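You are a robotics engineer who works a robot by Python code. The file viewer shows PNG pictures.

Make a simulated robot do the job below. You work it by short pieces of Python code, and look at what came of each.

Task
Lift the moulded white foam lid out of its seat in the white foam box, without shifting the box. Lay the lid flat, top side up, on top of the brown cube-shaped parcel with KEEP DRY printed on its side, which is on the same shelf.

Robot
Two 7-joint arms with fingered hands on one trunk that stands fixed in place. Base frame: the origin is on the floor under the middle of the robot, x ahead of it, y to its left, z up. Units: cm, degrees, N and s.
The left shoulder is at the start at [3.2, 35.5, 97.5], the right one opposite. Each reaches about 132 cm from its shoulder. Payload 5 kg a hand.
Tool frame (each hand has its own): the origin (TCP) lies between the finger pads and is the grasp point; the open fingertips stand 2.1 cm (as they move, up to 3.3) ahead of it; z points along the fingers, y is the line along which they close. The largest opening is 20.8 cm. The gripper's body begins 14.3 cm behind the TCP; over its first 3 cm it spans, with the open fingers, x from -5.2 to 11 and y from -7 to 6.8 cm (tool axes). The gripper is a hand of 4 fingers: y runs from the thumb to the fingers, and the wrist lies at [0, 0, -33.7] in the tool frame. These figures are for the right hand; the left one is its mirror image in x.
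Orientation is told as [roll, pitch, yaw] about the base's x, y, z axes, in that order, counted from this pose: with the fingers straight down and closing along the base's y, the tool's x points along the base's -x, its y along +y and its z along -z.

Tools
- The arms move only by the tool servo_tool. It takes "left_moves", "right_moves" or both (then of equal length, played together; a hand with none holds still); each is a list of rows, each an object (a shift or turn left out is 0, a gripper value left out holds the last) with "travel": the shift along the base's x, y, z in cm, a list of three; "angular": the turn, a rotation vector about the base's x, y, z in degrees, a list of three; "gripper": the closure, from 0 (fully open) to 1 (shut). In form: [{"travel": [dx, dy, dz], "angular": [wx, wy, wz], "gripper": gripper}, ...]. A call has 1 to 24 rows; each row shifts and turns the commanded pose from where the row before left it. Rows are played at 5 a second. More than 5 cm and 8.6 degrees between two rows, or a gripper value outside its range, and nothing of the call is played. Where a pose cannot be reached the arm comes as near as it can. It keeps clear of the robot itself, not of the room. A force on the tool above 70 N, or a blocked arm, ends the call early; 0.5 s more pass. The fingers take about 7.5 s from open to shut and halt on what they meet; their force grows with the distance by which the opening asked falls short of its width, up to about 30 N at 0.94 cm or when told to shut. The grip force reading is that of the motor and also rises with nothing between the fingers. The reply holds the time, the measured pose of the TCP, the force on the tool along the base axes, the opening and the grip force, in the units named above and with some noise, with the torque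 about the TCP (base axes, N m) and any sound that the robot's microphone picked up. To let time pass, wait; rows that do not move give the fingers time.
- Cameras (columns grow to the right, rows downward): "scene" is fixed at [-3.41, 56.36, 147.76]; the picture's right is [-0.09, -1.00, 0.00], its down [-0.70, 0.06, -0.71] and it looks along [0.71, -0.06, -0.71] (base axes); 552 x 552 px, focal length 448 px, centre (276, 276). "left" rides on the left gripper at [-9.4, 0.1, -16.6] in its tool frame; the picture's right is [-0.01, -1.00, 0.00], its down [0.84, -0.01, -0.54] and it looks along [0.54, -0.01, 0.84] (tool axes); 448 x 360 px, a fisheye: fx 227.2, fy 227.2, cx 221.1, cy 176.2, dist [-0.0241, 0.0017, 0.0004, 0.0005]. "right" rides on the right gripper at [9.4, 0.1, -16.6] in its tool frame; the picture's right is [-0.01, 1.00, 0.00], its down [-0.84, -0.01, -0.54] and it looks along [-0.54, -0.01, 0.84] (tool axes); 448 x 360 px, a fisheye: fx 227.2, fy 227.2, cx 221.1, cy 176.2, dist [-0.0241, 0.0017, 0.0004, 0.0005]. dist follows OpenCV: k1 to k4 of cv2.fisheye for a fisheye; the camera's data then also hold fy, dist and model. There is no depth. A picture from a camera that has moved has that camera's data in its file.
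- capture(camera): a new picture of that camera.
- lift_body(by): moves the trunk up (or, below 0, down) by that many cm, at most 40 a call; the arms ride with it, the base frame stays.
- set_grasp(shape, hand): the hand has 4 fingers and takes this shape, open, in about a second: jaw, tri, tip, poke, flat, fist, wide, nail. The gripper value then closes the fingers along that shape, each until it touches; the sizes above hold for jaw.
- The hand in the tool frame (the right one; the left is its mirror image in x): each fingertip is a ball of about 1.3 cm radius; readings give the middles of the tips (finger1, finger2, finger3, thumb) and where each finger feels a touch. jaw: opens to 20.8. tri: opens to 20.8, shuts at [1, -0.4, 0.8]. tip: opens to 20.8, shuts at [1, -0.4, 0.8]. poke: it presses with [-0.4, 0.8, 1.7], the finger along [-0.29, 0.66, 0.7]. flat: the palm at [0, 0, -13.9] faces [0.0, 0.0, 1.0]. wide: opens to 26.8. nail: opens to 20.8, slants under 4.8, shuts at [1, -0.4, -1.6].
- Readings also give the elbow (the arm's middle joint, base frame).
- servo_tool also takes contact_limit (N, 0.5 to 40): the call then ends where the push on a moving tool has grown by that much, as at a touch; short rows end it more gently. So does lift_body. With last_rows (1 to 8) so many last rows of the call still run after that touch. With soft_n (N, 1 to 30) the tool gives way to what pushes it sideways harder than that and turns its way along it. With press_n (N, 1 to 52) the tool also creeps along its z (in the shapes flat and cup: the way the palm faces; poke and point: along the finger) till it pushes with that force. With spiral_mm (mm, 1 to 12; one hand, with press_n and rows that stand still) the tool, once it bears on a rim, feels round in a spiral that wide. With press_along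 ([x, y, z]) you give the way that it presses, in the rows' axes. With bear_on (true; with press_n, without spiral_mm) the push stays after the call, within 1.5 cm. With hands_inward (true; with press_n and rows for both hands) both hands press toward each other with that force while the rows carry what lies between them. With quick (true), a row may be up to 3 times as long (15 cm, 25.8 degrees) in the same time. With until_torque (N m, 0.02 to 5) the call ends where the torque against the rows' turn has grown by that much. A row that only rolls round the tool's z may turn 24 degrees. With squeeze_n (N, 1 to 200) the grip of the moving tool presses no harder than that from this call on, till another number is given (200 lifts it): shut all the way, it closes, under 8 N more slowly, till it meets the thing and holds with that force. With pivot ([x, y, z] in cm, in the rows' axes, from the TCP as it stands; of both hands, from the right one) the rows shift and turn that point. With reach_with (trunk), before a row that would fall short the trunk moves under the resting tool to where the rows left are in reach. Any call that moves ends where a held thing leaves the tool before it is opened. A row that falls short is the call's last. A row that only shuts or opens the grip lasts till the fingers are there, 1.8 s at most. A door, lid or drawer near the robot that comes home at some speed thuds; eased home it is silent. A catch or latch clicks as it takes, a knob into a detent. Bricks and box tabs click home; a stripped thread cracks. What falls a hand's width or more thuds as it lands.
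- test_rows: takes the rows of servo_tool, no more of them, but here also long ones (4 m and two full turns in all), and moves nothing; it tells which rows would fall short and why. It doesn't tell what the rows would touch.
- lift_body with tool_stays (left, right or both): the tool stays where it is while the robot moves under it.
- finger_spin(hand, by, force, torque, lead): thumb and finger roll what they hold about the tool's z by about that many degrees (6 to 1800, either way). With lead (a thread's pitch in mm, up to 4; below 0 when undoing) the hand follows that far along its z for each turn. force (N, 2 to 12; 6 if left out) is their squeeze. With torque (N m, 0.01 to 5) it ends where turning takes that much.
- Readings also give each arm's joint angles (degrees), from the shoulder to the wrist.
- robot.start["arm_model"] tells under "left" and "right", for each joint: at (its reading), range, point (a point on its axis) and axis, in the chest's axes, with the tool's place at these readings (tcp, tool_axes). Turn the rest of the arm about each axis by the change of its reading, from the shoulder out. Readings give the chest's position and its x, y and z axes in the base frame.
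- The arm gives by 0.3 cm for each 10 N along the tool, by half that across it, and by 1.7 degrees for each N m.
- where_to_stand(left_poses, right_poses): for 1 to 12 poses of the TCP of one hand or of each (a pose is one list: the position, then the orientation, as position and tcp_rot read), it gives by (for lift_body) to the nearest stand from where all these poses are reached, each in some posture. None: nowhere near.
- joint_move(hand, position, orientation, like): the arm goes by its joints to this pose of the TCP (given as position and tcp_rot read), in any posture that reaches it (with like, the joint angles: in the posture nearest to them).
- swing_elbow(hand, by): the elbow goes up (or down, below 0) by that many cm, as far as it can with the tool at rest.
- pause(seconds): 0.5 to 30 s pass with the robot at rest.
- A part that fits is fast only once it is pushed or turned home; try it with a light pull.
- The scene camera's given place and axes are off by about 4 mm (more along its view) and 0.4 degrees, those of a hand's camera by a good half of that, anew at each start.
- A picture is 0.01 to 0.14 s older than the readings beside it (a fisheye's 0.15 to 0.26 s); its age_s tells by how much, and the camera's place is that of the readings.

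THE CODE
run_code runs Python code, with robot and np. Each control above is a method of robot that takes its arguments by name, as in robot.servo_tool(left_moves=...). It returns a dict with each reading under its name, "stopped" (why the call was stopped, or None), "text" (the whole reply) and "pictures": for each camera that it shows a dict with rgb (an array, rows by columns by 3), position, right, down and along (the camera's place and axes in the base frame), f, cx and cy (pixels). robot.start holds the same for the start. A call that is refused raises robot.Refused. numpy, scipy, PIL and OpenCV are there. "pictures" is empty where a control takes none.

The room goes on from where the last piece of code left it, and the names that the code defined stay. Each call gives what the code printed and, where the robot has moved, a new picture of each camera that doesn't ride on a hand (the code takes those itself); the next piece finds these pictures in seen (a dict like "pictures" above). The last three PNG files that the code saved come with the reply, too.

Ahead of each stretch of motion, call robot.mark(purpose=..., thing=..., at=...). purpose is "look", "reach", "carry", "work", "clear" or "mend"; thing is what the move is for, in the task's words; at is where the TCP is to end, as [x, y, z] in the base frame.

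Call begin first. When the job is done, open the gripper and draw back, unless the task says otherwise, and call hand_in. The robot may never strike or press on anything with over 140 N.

Request:
begin()

```text
The code runs in /workdir/runs/start0.
time_s: 0.0
left_position: [45.2, 84.66, 99.13]
left_tcp_rot: [-0.1, 0.0, 39.9]
left_ft_force: [-0.7, -0.2, 0.3]
left_wrist_torque: [0.01, -0.02, 0.02]
left_grip_width: 20.82
left_finger_force: 0.0
left_shape: jaw
left_fingertips: [[-2.93, 11.63, 0.82], [2.96, 11.72, 0.75], [2.93, -11.72, 0.83], [-2.86, -11.7, 0.8]]
left_joint angles: [20.1, 110.2, 3.2, 91.6, -68.9, 109.9, -47.3]
left_elbow: [1.28, 83.29, 115.78]
right_position: [54.84, 15.72, 103.61]
right_tcp_rot: [0.1, 0.0, 39.9]
right_ft_force: [0.5, -0.5, 0.2]
right_wrist_torque: [0.01, 0.02, -0.03]
right_grip_width: 20.78
right_finger_force: 0.0
right_shape: jaw
right_fingertips: [[2.95, 11.57, 0.95], [-2.9, 11.58, 0.96], [-2.88, -11.61, 0.95], [2.85, -11.76, 0.79]]
right_joint angles: [120.4, -4.2, -76.7, 73.6, -65.4, 107.2, 134.9]
right_elbow: [47.3, -28.22, 121.83]
trunk travel left (down, up): [-35.4, 26.7]
chest position: [1.22, -0.08, 97.64]
chest axes: [[0.9989, 0.0, -0.0461], [0.0, 1.0, 0.0], [0.0461, 0.0, 0.9989]]
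at 0 s; pictures: scene
```

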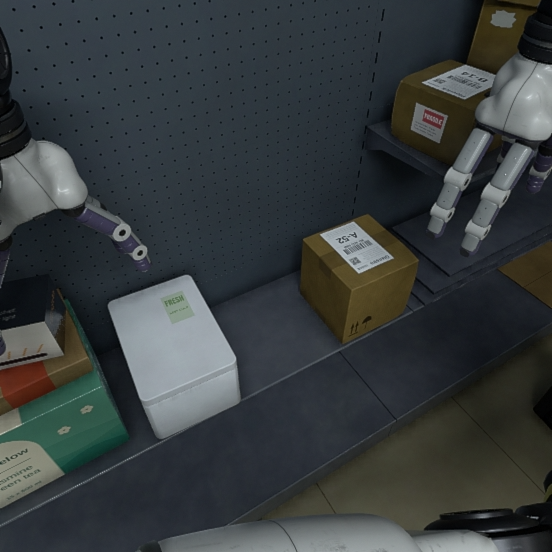

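```python
from PIL import Image
import cv2, json
print(robot.start.keys())
P={}
for c in ['scene','left','right']:
    r=robot.capture(camera=c)
    p=r['pictures'][c]; P[c]=p
    print(c,{k:v for k,v in p.items() if k!='rgb'})
    im=Image.fromarray(p['rgb'])
    im=im.resize((im.width*2,im.height*2),Image.LANCZOS); im.save(f'{c}0.png')
print(robot.start['arm_model'])
```

```text
dict_keys(['stopped', 'text', 'time_s', 'left_position', 'left_tcp_rot', 'left_ft_force', 'left_wrist_torque', 'left_grip_width', 'left_finger_force', 'left_shape', 'left_fingertips', 'left_joint angles', 'left_elbow', 'right_position', 'right_tcp_rot', 'right_ft_force', 'right_wrist_torque', 'right_grip_width', 'right_finger_force', 'right_shape', 'right_fingertips', 'right_joint angles', 'right_elbow', 'trunk travel left (down, up)', 'chest position', 'chest axes', 'pictures', 'arm_model'])
scene {'position': array([ -3.41,  56.36, 147.76]), 'right': array([-0.086 , -0.9963,  0.    ]), 'down': array([-0.7039,  0.0608, -0.7077]), 'along': array([ 0.7051, -0.0609, -0.7065]), 'f': 447.9, 'cx': 276.0, 'cy': 276.0, 'age_s': 0.111}
left {'position': array([ 52.43,  90.74, 115.76]), 'right': array([ 6.534e-01, -7.570e-01, -7.000e-04]), 'down': array([-0.6381, -0.5512,  0.5376]), 'along': array([-0.4074, -0.3509, -0.8432]), 'f': 227.2, 'cx': 221.1, 'cy': 176.2, 'fy': 227.2, 'dist': array([-0.0241,  0.0017,  0.0004,  0.0005]), 'model': 'fisheye', 'age_s': 0.193}
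right {'position': array([ 47.58,   9.9 , 120.14]), 'right': array([-6.312e-01,  7.756e-01,  7.000e-04]), 'down': array([0.6541, 0.5318, 0.538 ]), 'along': array([ 0.4168,  0.3401, -0.843 ]), 'f': 227.2, 'cx': 221.1, 'cy': 176.2, 'fy': 227.2, 'dist': array([-0.0241,  0.0017,  0.0004,  0.0005]), 'model': 'fisheye', 'age_s': 0.183}
{'left': {'at': [20.1, 110.19, 3.2, 91.6, -68.88, 109.88, -47.32], 'range': [[-66.0, 170.0], [-23.0, 147.0], [-147.0, 147.0], [2.0, 144.0], [-164.0, 164.0], [-115.0, 115.0], [-172.0, 172.0]], 'point': [[2.0, 26.86, 0.0], [2.0, 35.53, 0.0], [0.19, 49.88, 4.95], [-0.62, 83.29, 17.98], [12.92, 86.09, 24.99], [42.43, 84.64, 37.24], [42.69, 84.64, 31.74]], 'axis': [[0.0, -1.0, 0.0], [0.9391, 0.0, 0.3436], [0.1186, -0.9385, -0.3241], [0.3744, 0.3446, -0.8609], [-0.9226, 0.0454, -0.383], [0.0482, 0.9988, 0.0022], [-0.0462, 0.0, 0.9989]], 'slides': [False, False, False, False, False, False, False], 'tcp': [43.99, 84.64, 3.56], 'tool_axes': [[-0.7662, -0.6416, -0.0355], [-0.6409, 0.767, -0.0297], [0.0462, 0.0, -0.9989]]}, 'right': {'at': [120.4, -4.19, -76.66, 73.59, -65.43, 107.17, 134.92], 'range': [[-66.0, 170.0], [-23.0, 147.0], [-147.0, 147.0], [2.0, 144.0], [-164.0, 164.0], [-115.0, 115.0], [-172.0, 172.0]], 'point': [[2.0, -26.86, 0.0], [2.0, -35.53, 0.0], [15.15, -34.41, 7.72], [45.18, -28.2, 26.32], [49.52, -14.63, 32.45], [51.82, 15.81, 42.01], [52.08, 15.81, 36.52]], 'axis': [[0.0, -1.0, 0.0], [0.506, 0.0, -0.8625], [0.8602, 0.0731, 0.5047], [-0.4778, -0.2301, 0.8478], [0.0721, 0.9515, 0.2989], [-0.9949, 0.0898, -0.0459], [0.0461, 0.0, -0.9989]], 'slides': [False, False, False, False, False, False, False], 'tcp': [53.38, 15.81, 8.33], 'tool_axes': [[-0.766, -0.6418, -0.0354], [-0.6412, 0.7668, -0.0296], [0.0461, 0.0, -0.9989]]}}
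at 0 s; pictures: scene0.png, left0.png, right0.png
```

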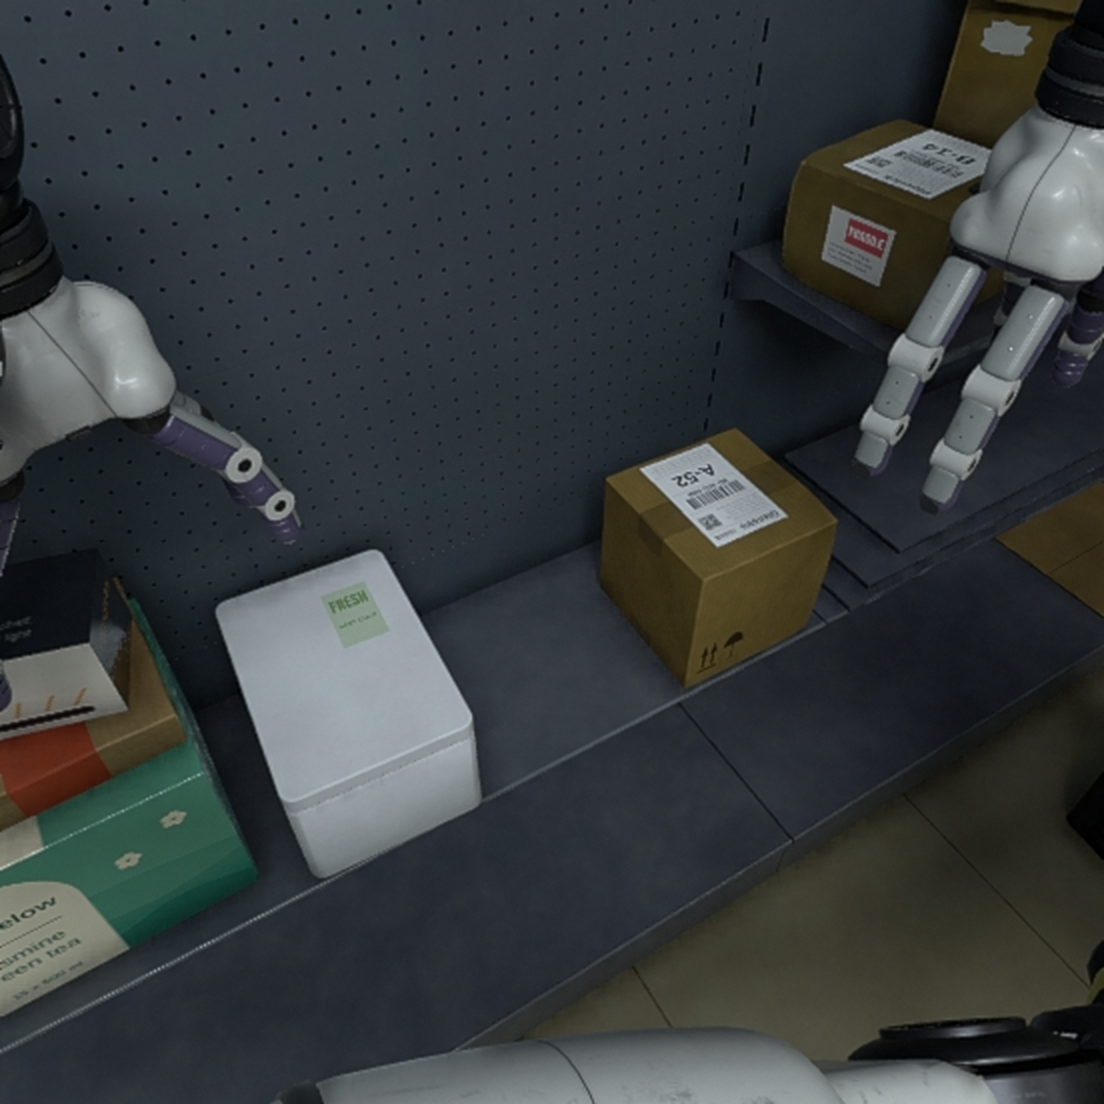

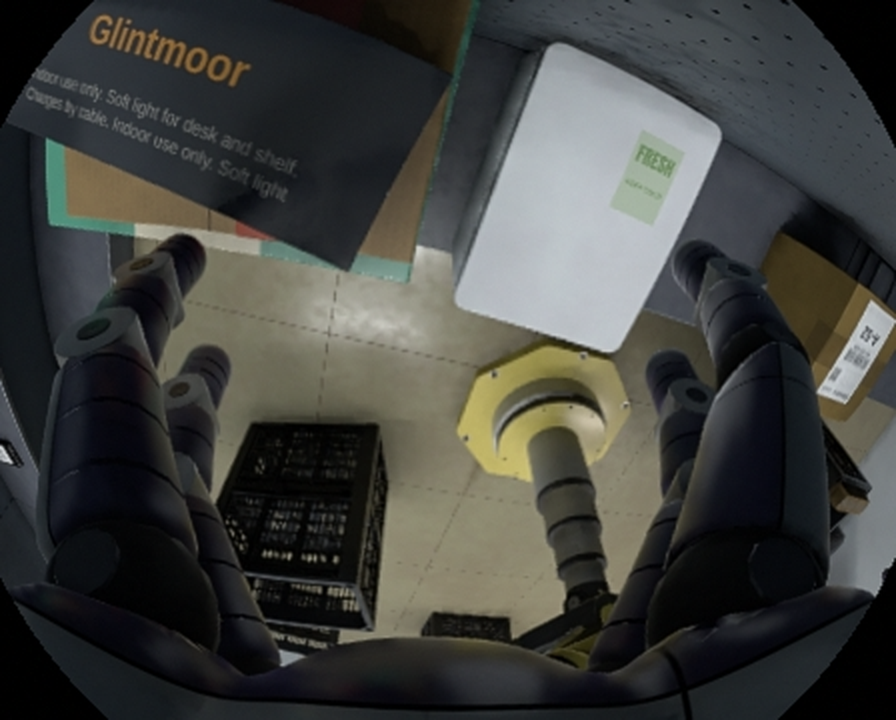

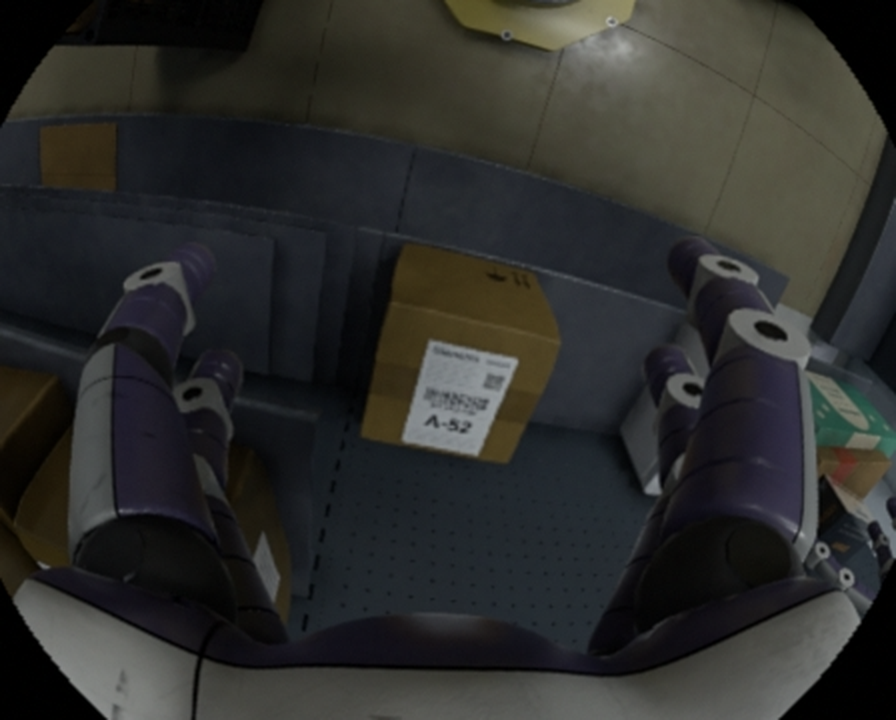

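```python
def crop(p,box,s,name,gam=0.8):
    im=Image.fromarray(p['rgb']).crop(box)
    im=im.resize((im.width*s,im.height*s),Image.BICUBIC)
    a=(np.asarray(im)/255.)**gam*255
    Image.fromarray(a.astype(np.uint8)).save(name)
crop(P['scene'],(90,260,260,450),6,'a.png')
crop(P['scene'],(285,200,435,355),6,'b.png')
crop(P['left'],(200,0,400,200),5,'c.png')
```

```text
at 0 s; pictures: a.png, b.png, c.png
```

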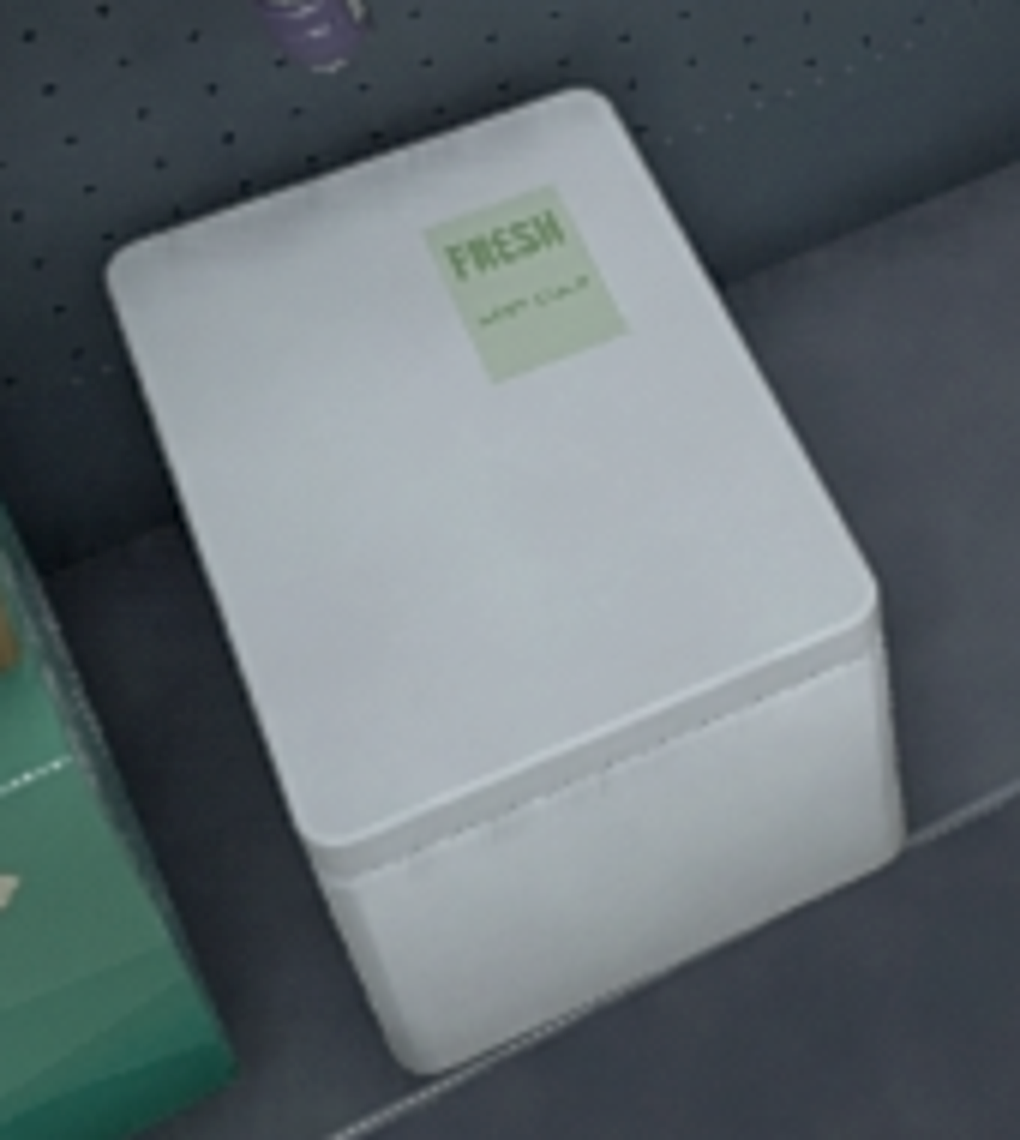

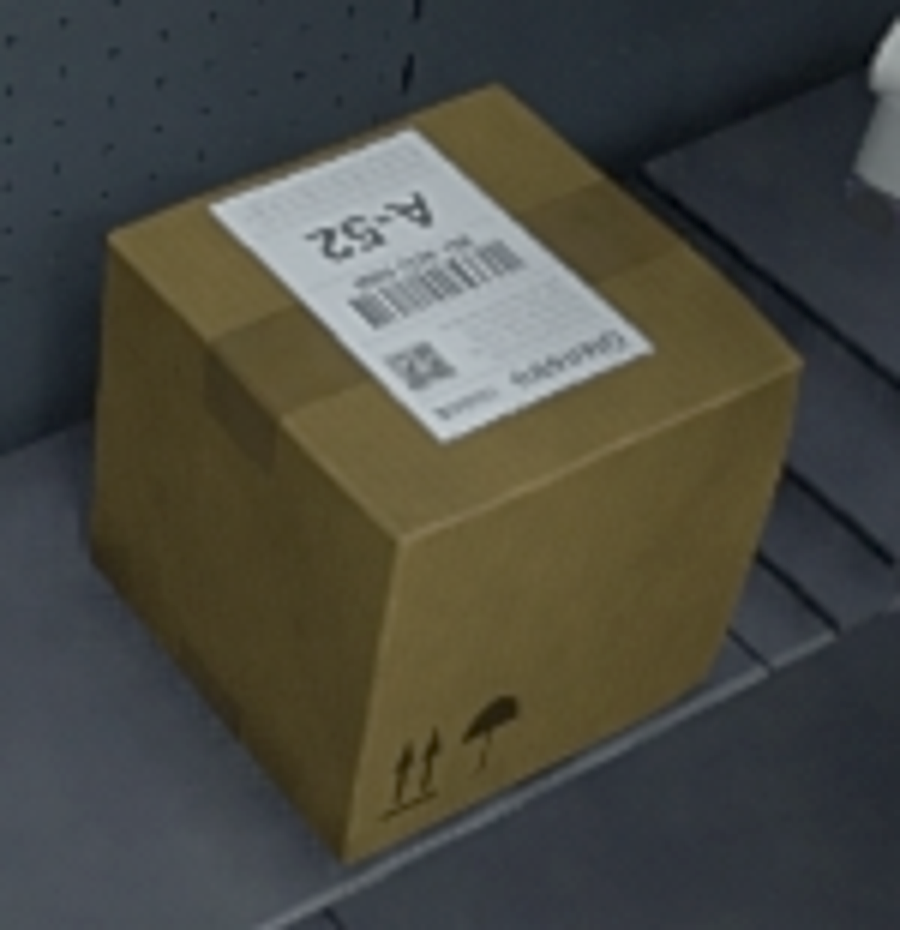

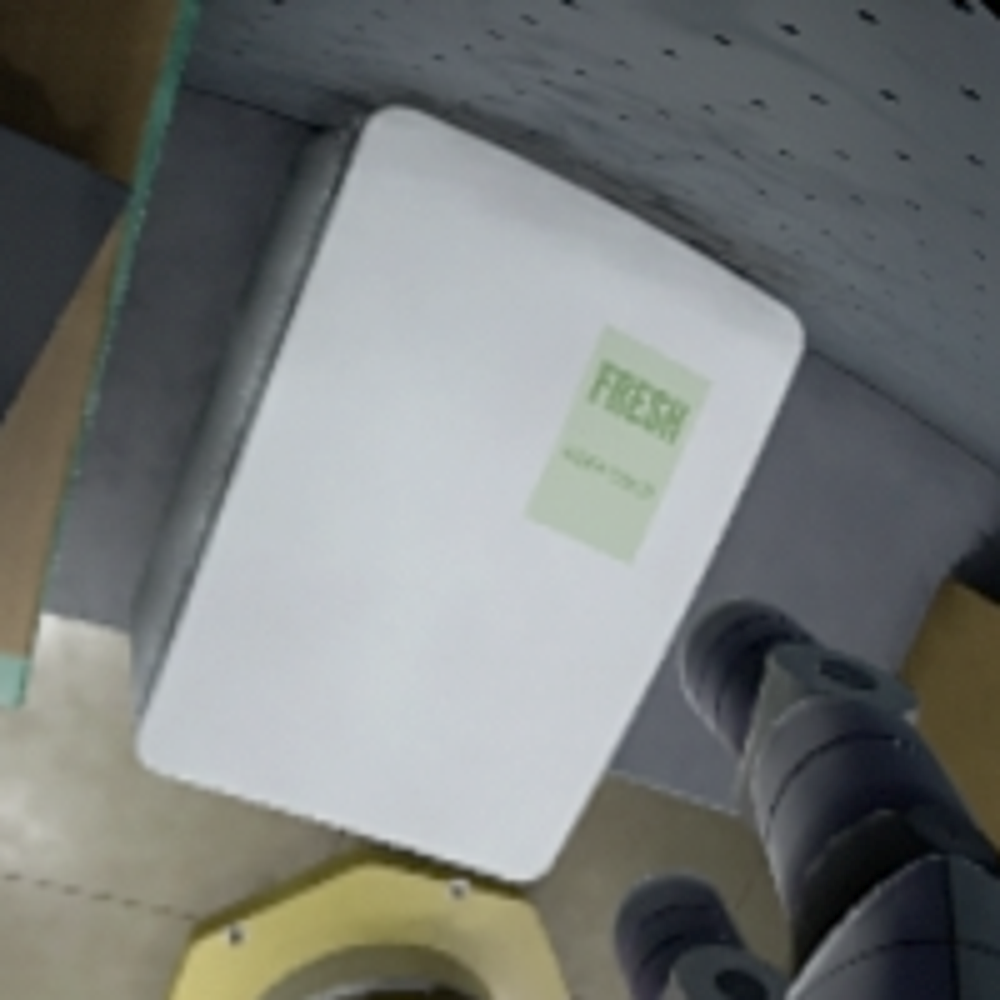

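```python
def ray(p,u,v):
    if p.get('model')=='fisheye':
        K=np.array([[p['f'],0,p['cx']],[0,p['fy'],p['cy']],[0,0,1]])
        x,y=cv2.fisheye.undistortPoints(np.array([[[u,v]]],float),K,np.array(p['dist']))[0,0]
    else:
        x,y=(u-p['cx'])/p['f'],(v-p['cy'])/p['f']
    d=np.array(p['right'])*x+np.array(p['down'])*y+np.array(p['along'])
    return np.array(p['position'],float),d/np.linalg.norm(d)
def proj(p,X):
    X=np.atleast_2d(np.array(X,float))-p['position']
    c=np.stack([X@p['right'],X@p['down'],X@p['along']],1)
    if p.get('model')=='fisheye':
        r=np.hypot(c[:,0],c[:,1]); th=np.arctan2(r,c[:,2]); k=p['dist']
        td=th*(1+k[0]*th**2+k[1]*th**4+k[2]*th**6+k[3]*th**8)
        return np.stack([p['cx']+p['f']*td*c[:,0]/r,p['cy']+p['fy']*td*c[:,1]/r],1)
    return np.stack([p['cx']+p['f']*c[:,0]/c[:,2],p['cy']+p['f']*c[:,1]/c[:,2]],1)
def tri(*rays):
    A=np.zeros((3,3));b=np.zeros(3)
    for o,d in rays:
        M=np.eye(3)-np.outer(d,d);A+=M;b+=M@o
    X=np.linalg.solve(A,b)
    return X,[round(float(np.linalg.norm(np.cross(X-o,d))),2) for o,d in rays]
def onz(p,u,v,z):
    o,d=ray(p,u,v); return o+d*(z-o[2])/d[2]
def un(box,s,x,y): return (box[0]+(x+.5)/s-.5,box[1]+(y+.5)/s-.5)
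np.set_printoptions(precision=2,suppress=True)
A=(90,260);C=(200,0);B=(285,200)
for a,c in [((424,228),(607,324)),((553,184),(712,381)),((630,331),(633,565)),((494,385),(524,514))]:
    print(tri(ray(P['scene'],*un(A,6,*a)),ray(P['left'],*un(C,5,*c))))
crop(P['right'],(165,105,305,245),7,'c.png')
```

```text
(array([63.33, 75.89, 76.06]), [0.39, 0.39])
(array([65.27, 71.35, 75.96]), [0.3, 0.3])
(array([57.76, 68.21, 76.25]), [0.3, 0.3])
(array([55.83, 72.83, 76.08]), [0.38, 0.38])
at 0 s; pictures: c.png
```

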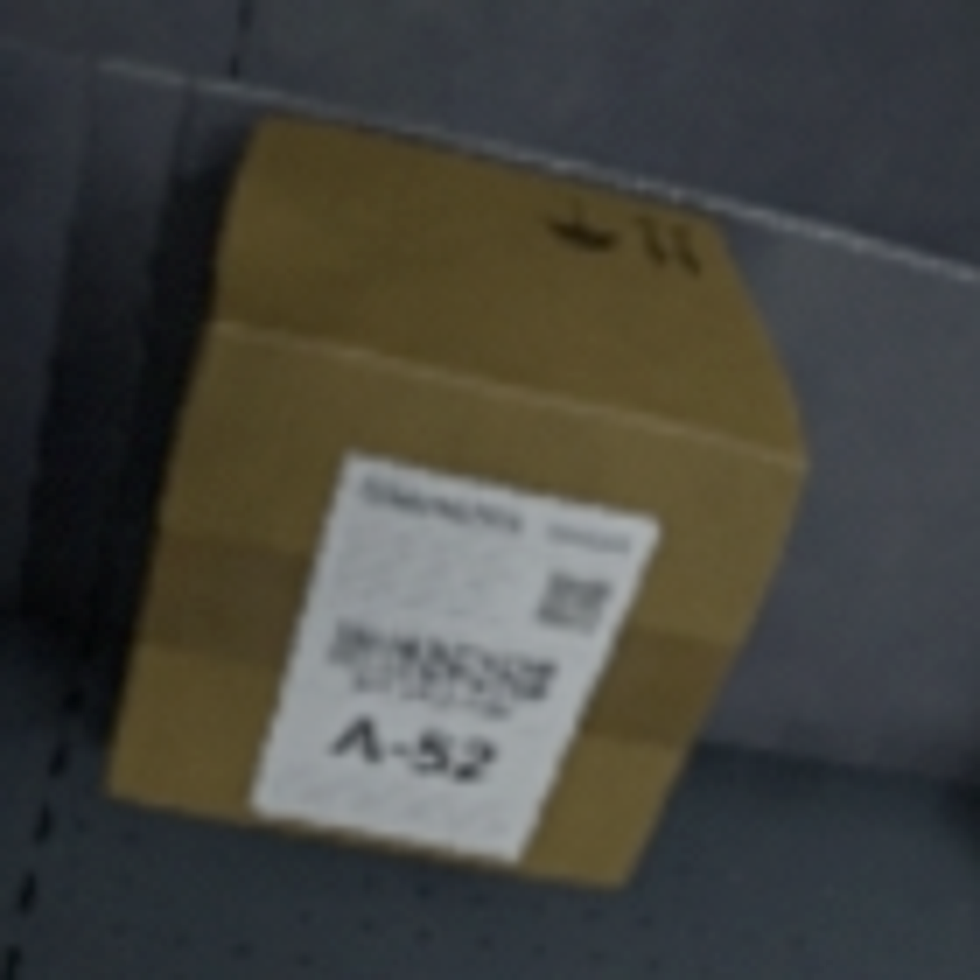

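```python
R_=(165,105)
print('parcel')
for b,c in [((208,207),(518,864)),((413,127),(250,809)),((656,350),(347,452)),((443,443),(661,522)),
            ((108,236),(628,889)),((499,82),(105,795)),((803,364),(217,325)),((401,541),(808,465)),((345,866),(715,213)),((706,688),(262,115))]:
    print(tri(ray(P['scene'],*un(B,6,*b)),ray(P['right'],*un(R_,7,*c))))
print('lid scene')
def inter(a,b,c,d):
    a,b,c,d=[np.array(x[:2]) for x in (a,b,c,d)]
    t=np.linalg.solve(np.stack([b-a,c-d],1),c-a); return a+t[0]*(b-a)
def outline(p,org,s,edges,z):
    E=[[onz(p,*un(org,s,*q),z) for q in e] for e in edges]
    Cn=[inter(*E[i],*E[(i+1)%4]) for i in range(4)]
    for i in range(4):
        d=Cn[(i+1)%4]-Cn[i]; print(Cn[i],np.linalg.norm(d).round(2),np.degrees(np.arctan2(d[1],d[0])).round(1))
    print('centre',np.mean(Cn,0)); return np.array(Cn)
o1=outline(P['scene'],A,6,[[(150,237),(550,94)],[(620,115),(865,560)],[(840,633),(370,835)],[(295,812),(115,305)]],76.1)
o2=outline(P['left'],C,5,[[(440,118),(770,298)],[(795,370),(560,855)],[(500,877),(180,779)],[(148,720),(358,140)]],76.1)
print('shelf edge, wall')
for q in [(0,524),(165,439),(240,402),(340,350),(410,314)]: print(onz(P['scene'],*q,58))
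for q in [(100,355),(213,307),(298,271)]: print(onz(P['scene'],*q,58))
```

```text
parcel
(array([76.64, 39.19, 80.31]), [0.2, 0.2])
(array([80.54, 30.19, 80.44]), [0.35, 0.35])
(array([67.03, 23.92, 80.33]), [0.21, 0.21])
(array([62.96, 32.82, 80.29]), [0.18, 0.18])
(array([75.18, 43.3 , 80.33]), [0.23, 0.23])
(array([83.41, 25.98, 80.28]), [0.33, 0.33])
(array([66.18, 18.57, 80.03]), [0.18, 0.18])
(array([58.73, 35.16, 79.89]), [0.18, 0.18])
(array([58.15, 35.11, 61.61]), [0.44, 0.44])
(array([66.2 , 18.46, 61.56]), [0.16, 0.16])
lid scene
[70.99 69.78] 27.24 -157.3
[45.85 59.29] 18.71 112.8
[38.58 76.53] 26.93 23.2
[63.33 87.13] 18.96 -66.2
centre [54.69 73.18]
[70.2  70.31] 26.99 -156.7
[45.41 59.64] 18.95 112.9
[38.02 77.08] 27.09 23.6
[62.85 87.93] 19.1 -67.4
centre [54.12 73.74]
shelf edge, wall
[ 26.69 104.31  58.  ]
[40.37 75.74 58.  ]
[47.54 59.96 58.  ]
[59.44 35.3  58.  ]
[69.15 14.93 58.  ]
[62.97 93.21 58.  ]
[76.01 66.27 58.  ]
[87.65 42.16 58.  ]
at 0 s; pictures: none, as the robot has not moved
```

```python
crop(P['scene'],(0,255,170,475),5,'a.png',0.6)
crop(P['left'],(130,0,300,170),6,'b.png',0.6)
crop(P['right'],(290,130,448,290),6,'c.png',0.6)
```

```text
at 0 s; pictures: a.png, b.png, c.png
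```

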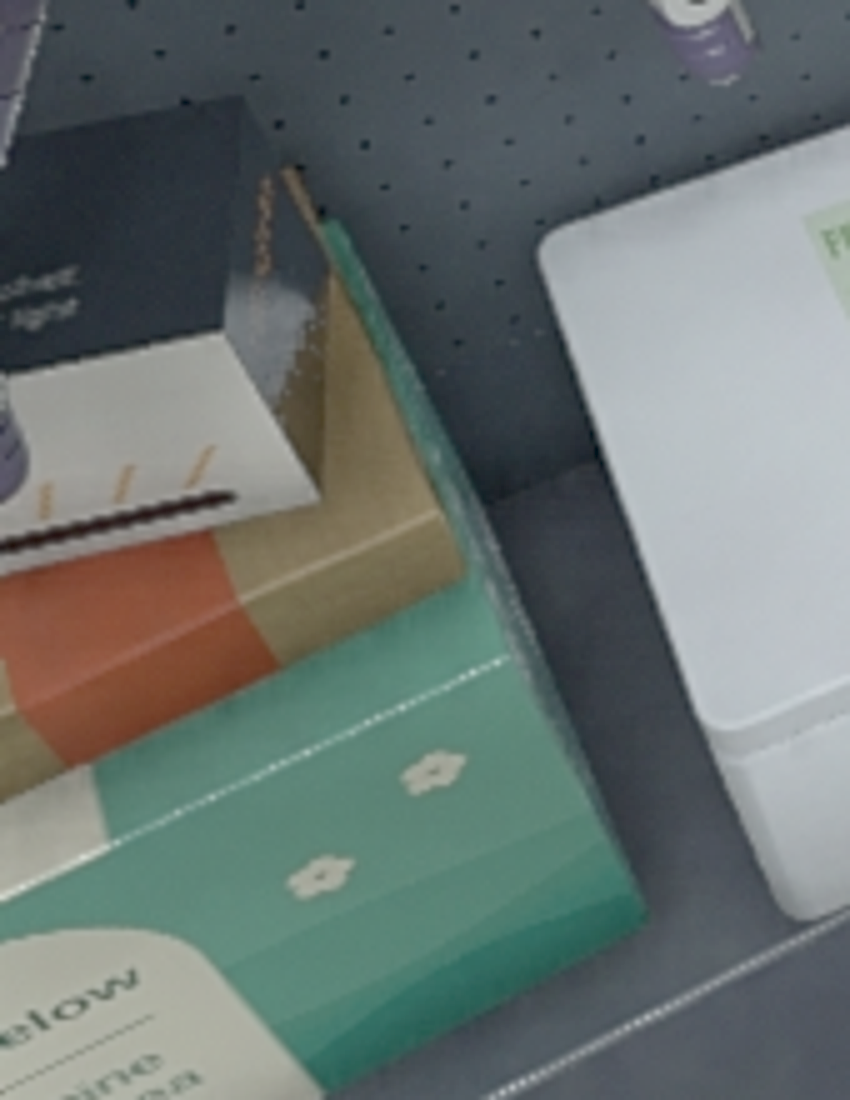

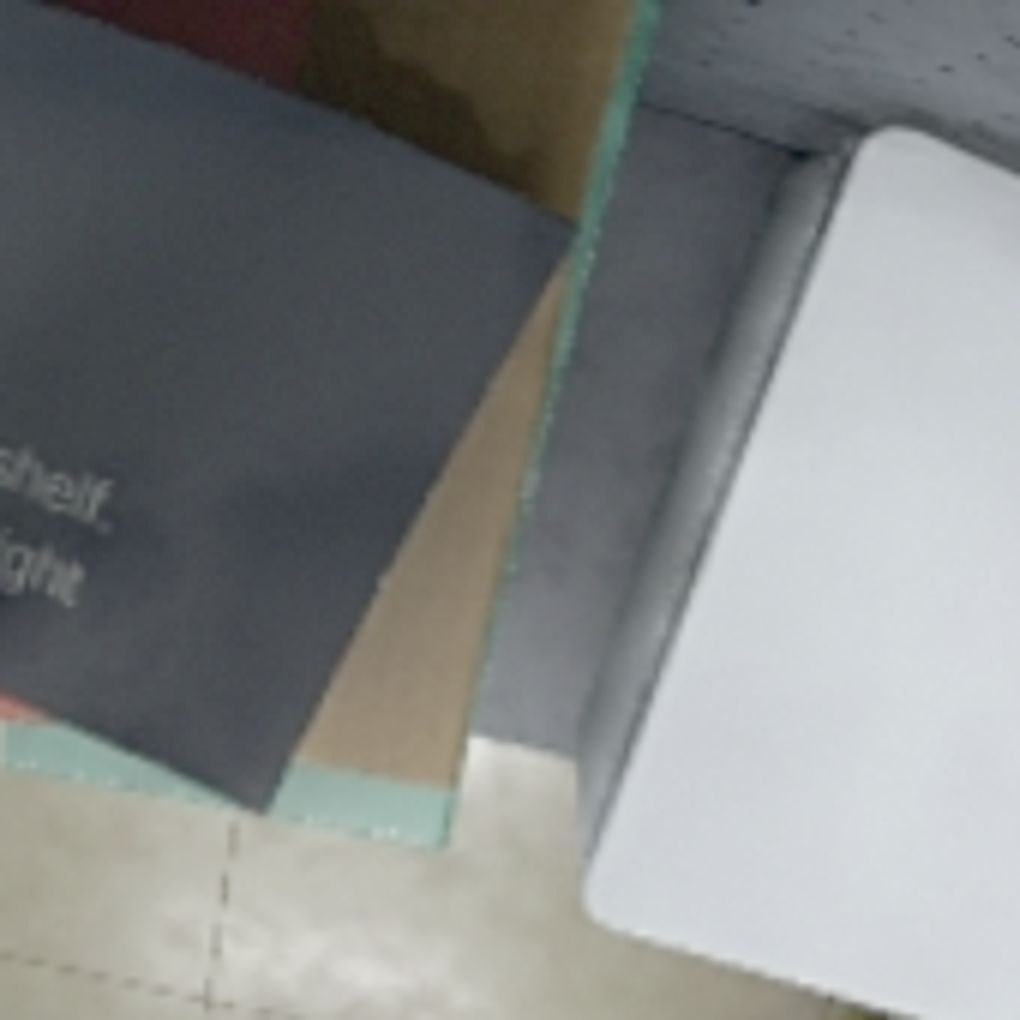

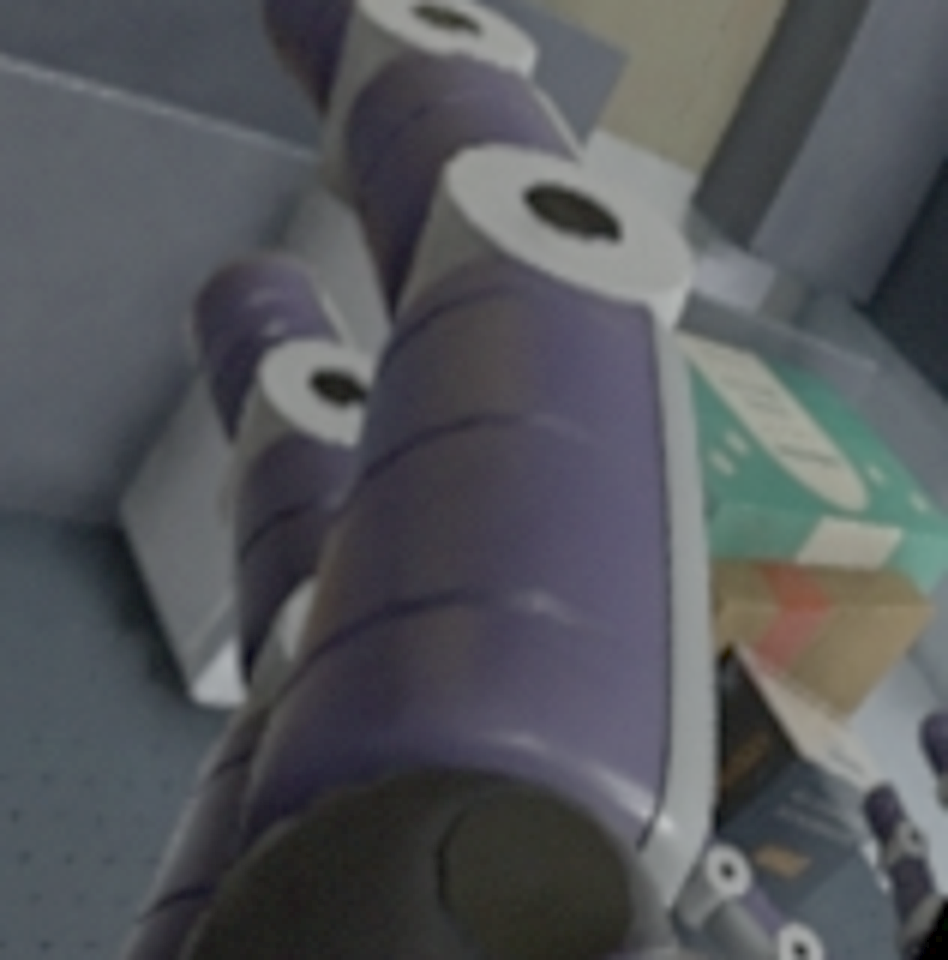

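```python
LC=np.array([54.3,73.55,76.1]); LY=23.1
def L(X):
    a=np.radians(LY); d=np.array(X)-LC
    return np.array([d[0]*np.cos(a)+d[1]*np.sin(a),-d[0]*np.sin(a)+d[1]*np.cos(a),X[2]])
for n,a,b in [('black back',(243,96),(578,232)),('black front',(224,332),(268,814)),('brown front',(437,511),(452,788)),('green front',(510,657),(445,846))]:
    X,e=tri(ray(P['scene'],*un((0,255),5,*a)),ray(P['left'],*un((130,0),6,*b))); print(n,X,e,L(X))
print('green bottom',L(onz(P['scene'],*un((0,255),5,648,920),61.5)))
print('brown back',L(onz(P['scene'],*un((0,255),5,290,168),82)))
print('green back',L(onz(P['scene'],*un((0,255),5,338,220),77)))
print('wall')
for q in [(100,355),(213,307),(298,271)]: X=onz(P['scene'],*q,61.5);print(X,L(X))
for q in [(190,88),(320,125),(810,348),(990,468)]: X=onz(P['left'],*un(C,5,*q),61.5);print(X,L(X))
print('shelf front')
for q in [(0,524),(165,439),(240,402),(340,350),(410,314)]: X=onz(P['scene'],*q,61.5);print(X,L(X))
# lid thickness
X=onz(P['scene'],*un(A,6,600,738),76.1)
for dz in [0,1,1.5,2,2.5,14,14.6]:
    print(dz,(proj(P['scene'],X-[0,0,dz])[0]-A+.5)*6-.5)
print(L(robot.start['left_position']),L(P['left']['position']))
```

```text
black back [53.67 90.68 94.2 ] [0.44, 0.44] [ 6.14 16.   94.2 ]
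black front [42.98 88.35 94.44] [0.45, 0.45] [-4.6  18.06 94.44]
brown front [42.29 84.46 85.4 ] [0.46, 0.46] [-6.77 14.75 85.4 ]
green front [39.29 82.68 80.97] [0.44, 0.44] [-10.23  14.29  80.97]
green bottom [-10.37  13.74  61.5 ]
brown back [16.   16.51 82.  ]
green back [17.62 15.94 77.  ]
wall
[60.38 91.78 61.5 ] [12.74 14.38 61.5 ]
[72.92 65.89 61.5 ] [ 14.12 -14.35  61.5 ]
[84.1  42.71 61.5 ] [ 15.31 -40.06  61.5 ]
[60.68 93.02 61.5 ] [13.51 15.4  61.5 ]
[63.45 87.54 61.5 ] [13.9   9.28 61.5 ]
[75.8  61.98 61.5 ] [ 15.24 -19.07  61.5 ]
[82.66 47.58 61.5 ] [ 15.9  -35.02  61.5 ]
shelf front
[ 25.52 102.44  61.5 ] [-15.14  37.86  61.5 ]
[38.67 74.98 61.5 ] [-13.82   7.45  61.5 ]
[45.55 59.82 61.5 ] [-13.44  -9.2   61.5 ]
[56.98 36.12 61.5 ] [-12.22 -35.48  61.5 ]
[66.32 16.55 61.5 ] [-11.31 -57.15  61.5 ]
0 [600.07 737.94]
1 [604.5  755.49]
1.5 [606.69 764.16]
2 [608.86 772.75]
2.5 [611.01 781.27]
14 [655.93 959.1 ]
14.6 [658.05 967.51]
[-4.01 13.79 99.13] [  5.02  16.55 115.76]
at 0 s; pictures: none, as the robot has not moved
```

```python
from scipy.spatial.transform import Rotation as Rot
def W(x,y,z):
    a=np.radians(LY); return np.array([LC[0]+x*np.cos(a)-y*np.sin(a),LC[1]+x*np.sin(a)+y*np.cos(a),z])
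PC=np.mean([[75.18,43.3],[83.41,25.98],[66.18,18.57],[58.73,35.16]],0); print(PC,L([*PC,0]))
p0=np.array(robot.start['left_position'])
pts=[p0,W(-1.2,0,98),W(-1.2,0,76),W(-1.2,0,82),W(-2.5,-6,88),np.array([PC[0]-1.1,PC[1]-.5,88]),np.array([PC[0]-1.1,PC[1]-.5,82]),np.array([PC[0]-1.1,PC[1]-.5,95])]
rows=[{'travel':list(map(float,b-a))} for a,b in zip(pts[:-1],pts[1:])]
rows[0]['angular']=[0,0,-16.8]
r=robot.test_rows(left_moves=rows);print(r['text'])
```

```text
[70.88 30.75] [ -1.55 -45.87   0.  ]
every row is in reach
left fingertips at the last pose, as now bent (base frame): [[67.9, 42.1, 94.2], [62.6, 39.9, 94.2], [71.8, 18.3, 94.2], [77.1, 20.6, 94.2]]
at 0 s; pictures: scene
```

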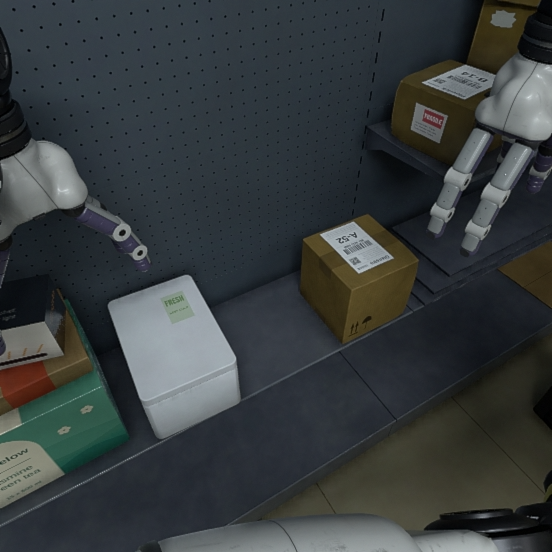

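```python
from scipy.interpolate import PchipInterpolator
def path_rows(pts,n,yaws=None,grips=None):
    pts=np.array(pts,float); s=np.r_[0,np.cumsum(np.linalg.norm(np.diff(pts,axis=0),axis=1))]
    t=np.linspace(0,1,n+1); u=(0.75*(3*t**2-2*t**3)+0.25*t)*s[-1]
    Q=PchipInterpolator(s,pts)(u)
    Y=PchipInterpolator(s,yaws)(u) if yaws is not None else np.zeros(n+1)
    rows=[{'travel':[float(x) for x in Q[i+1]-Q[i]],'angular':[0,0,float(Y[i+1]-Y[i])]} for i in range(n)]
    if grips is not None:
        G=np.interp(u,s,grips)
        for i in range(n): rows[i]['gripper']=float(G[i+1])
    return rows
def show(r):
    print({k:v for k,v in r.items() if k.startswith('left') or k in('stopped','time_s')})
def snap(c,name,s=2,gam=.8):
    p=robot.capture(camera=c)['pictures'][c]; h,w=p['rgb'].shape[:2]; crop(p,(0,0,w,h),s,name,gam); return p
tgt=W(-1.3,0,84)
robot.mark(purpose='reach',thing='white foam lid',at=[float(x) for x in tgt])
r=robot.servo_tool(left_moves=path_rows([p0,W(-2.2,4.5,99),W(-1.5,1,97),W(-1.3,0,92.5),tgt],16,[39.9,28,24,LY,LY]))
print(r['text']); print(L(r['left_position']))
l1=snap('left','l1.png',3)
```

```text
time_s: 3.7
left_position: [53.19, 73.05, 83.96]
left_tcp_rot: [0.0, 0.1, 23.4]
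left_ft_force: [-0.6, 0.4, -0.6]
left_wrist_torque: [-0.02, -0.01, -0.01]
left_grip_width: 20.82
left_finger_force: 0.2
left_shape: jaw
left_fingertips: [[-2.93, 11.63, 0.82], [2.96, 11.72, 0.75], [2.93, -11.72, 0.83], [-2.86, -11.7, 0.8]]
left_joint angles: [2.5, 114.1, 3.5, 104.8, -65.7, 87.1, -51.8]
left_elbow: [7.0, 81.8, 118.5]
right_position: [54.84, 15.73, 103.61]
right_tcp_rot: [0.1, 0.0, 39.9]
right_ft_force: [0.0, -0.1, -0.5]
right_wrist_torque: [0.02, 0.01, -0.02]
right_grip_width: 20.78
right_finger_force: 0.0
right_shape: jaw
right_fingertips: [[2.95, 11.57, 0.95], [-2.9, 11.58, 0.96], [-2.88, -11.61, 0.95], [2.85, -11.76, 0.79]]
right_joint angles: [120.3, -4.2, -76.7, 73.7, -65.5, 107.1, 134.9]
right_elbow: [47.64, -28.17, 121.55]
left joints allow a turn about the tool's z of: [120.0, -240.0]
trunk travel left (down, up): [-35.4, 26.7]
chest position: [1.17, 0.09, 97.56]
chest axes: [[0.9989, 0.0, -0.0459], [0.0, 1.0, 0.0], [0.0459, 0.0, 0.9989]]
[-1.22 -0.02 83.96]
at 4 s; pictures: scene, l1.png
```

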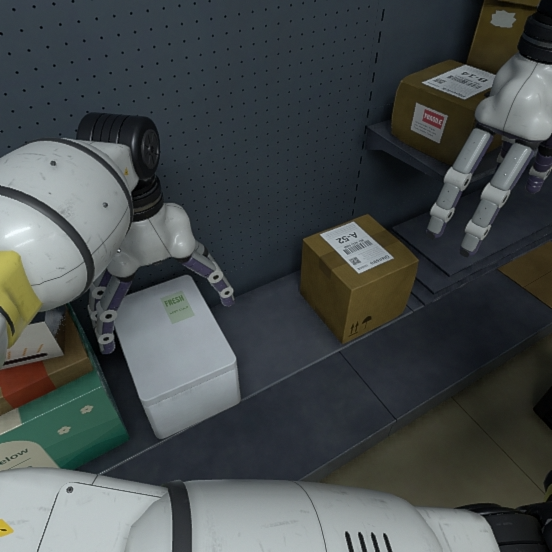

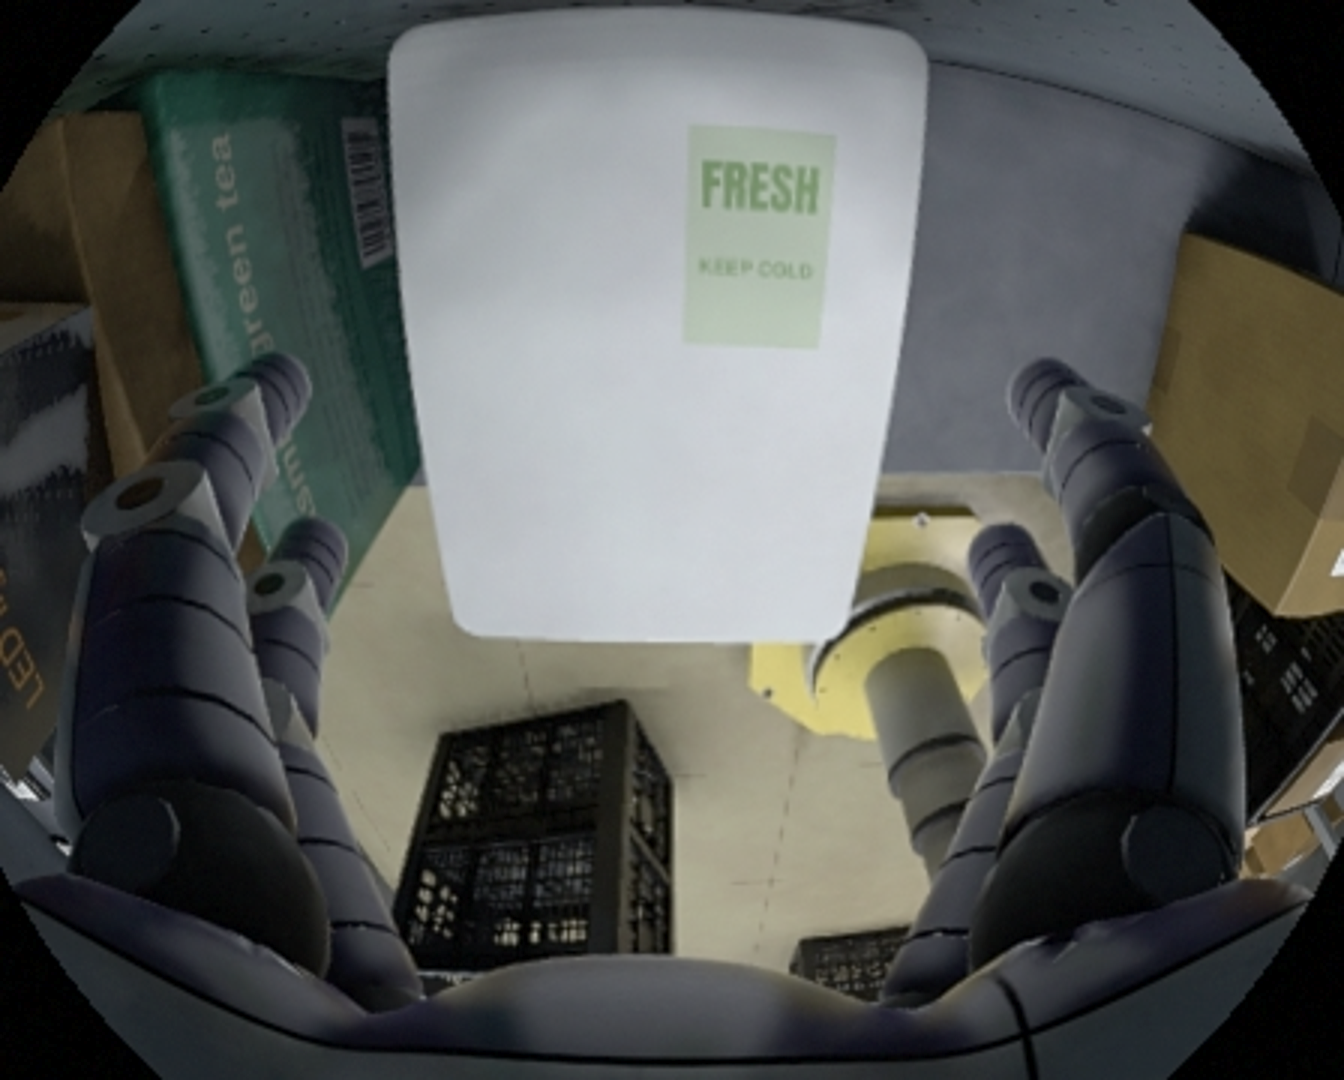

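```python
r1=r; O=(0,0)
for a,c,d in [((424,228),(607,324),(689,124)),((553,184),(712,381),(837,135)),((630,331),(633,565),(819,350)),((494,385),(524,514),(682,343))]:
    print(tri(ray(l1,*un(O,3,*d)),ray(P['left'],*un(C,5,*c))),tri(ray(l1,*un(O,3,*d)),ray(P['scene'],*un(A,6,*a))))
ed=[[(450,19),(870,24)],[(927,100),(857,600)],[(800,642),(500,638)],[(450,600),(388,100)]]
for z in (75.6,76.1,76.6):
    o=outline(l1,O,3,ed,z); print(z,L([*o.mean(0),z]))
def toolR(rot): return Rot.from_euler('xyz',rot,degrees=True).as_matrix()@np.diag([-1,1,-1])
def tips(r,h='left'): return np.array(r[h+'_position'])+np.array(r[h+'_fingertips'])@toolR(r[h+'_tcp_rot']).T
def overlay(p,pts,box,s,name,rad=None,gam=.7):
    im=Image.fromarray(p['rgb']).crop(box); im=im.resize((im.width*s,im.height*s),Image.BICUBIC)
    a=np.ascontiguousarray(((np.asarray(im)/255.)**gam*255).astype(np.uint8))
    for X in pts:
        q=(proj(p,X)[0]-box[:2]+.5)*s-.5; cv2.circle(a,tuple(int(round(x)) for x in q),2,(255,0,0),-1)
        if rad:
            d=X-p['position'];d/=np.linalg.norm(d);e1=np.cross(d,[0,0,1]);e1/=np.linalg.norm(e1);e2=np.cross(d,e1)
            for t in np.linspace(0,2*np.pi,30):
                q=(proj(p,X+rad*(np.cos(t)*e1+np.sin(t)*e2))[0]-box[:2]+.5)*s-.5; cv2.circle(a,tuple(int(round(x)) for x in q),1,(255,255,0),-1)
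    Image.fromarray(a).save(name)
overlay(l1,tips(r1),(50,90,400,230),4,'a.png',1.3)
s1=seen['scene']
overlay(s1,tips(r1),(70,250,260,450),5,'b.png',1.3)
```

```text
(array([62.86, 76.29, 76.43]), [0.09, 0.09]) (array([62.9 , 75.86, 76.79]), [0.41, 0.41])
(array([64.96, 71.5 , 75.9 ]), [0.12, 0.12]) (array([64.91, 71.31, 76.5 ]), [0.27, 0.27])
(array([57.43, 68.56, 76.65]), [0.14, 0.14]) (array([57.46, 68.2 , 76.73]), [0.28, 0.28])
(array([55.46, 73.23, 76.54]), [0.14, 0.14]) (array([55.52, 72.8 , 76.71]), [0.37, 0.37])
[70.38 70.09] 27.88 -156.4
[44.83 58.94] 19.75 113.3
[37.02 77.08] 27.92 23.2
[62.68 88.1 ] 19.59 -66.9
centre [53.73 73.55]
75.6 [-0.52  0.22 75.6 ]
[70.21 70.22] 27.32 -156.4
[45.17 59.29] 19.36 113.3
[37.52 77.07] 27.37 23.2
[62.67 87.87] 19.19 -66.9
centre [53.89 73.61]
76.1 [-0.35  0.22 76.1 ]
[70.04 70.35] 26.76 -156.4
[45.51 59.65] 18.96 113.3
[38.02 77.07] 26.81 23.2
[62.65 87.64] 18.8 -66.9
centre [54.05 73.68]
76.6 [-0.18  0.21 76.6 ]
at 4 s; pictures: a.png, b.png
```

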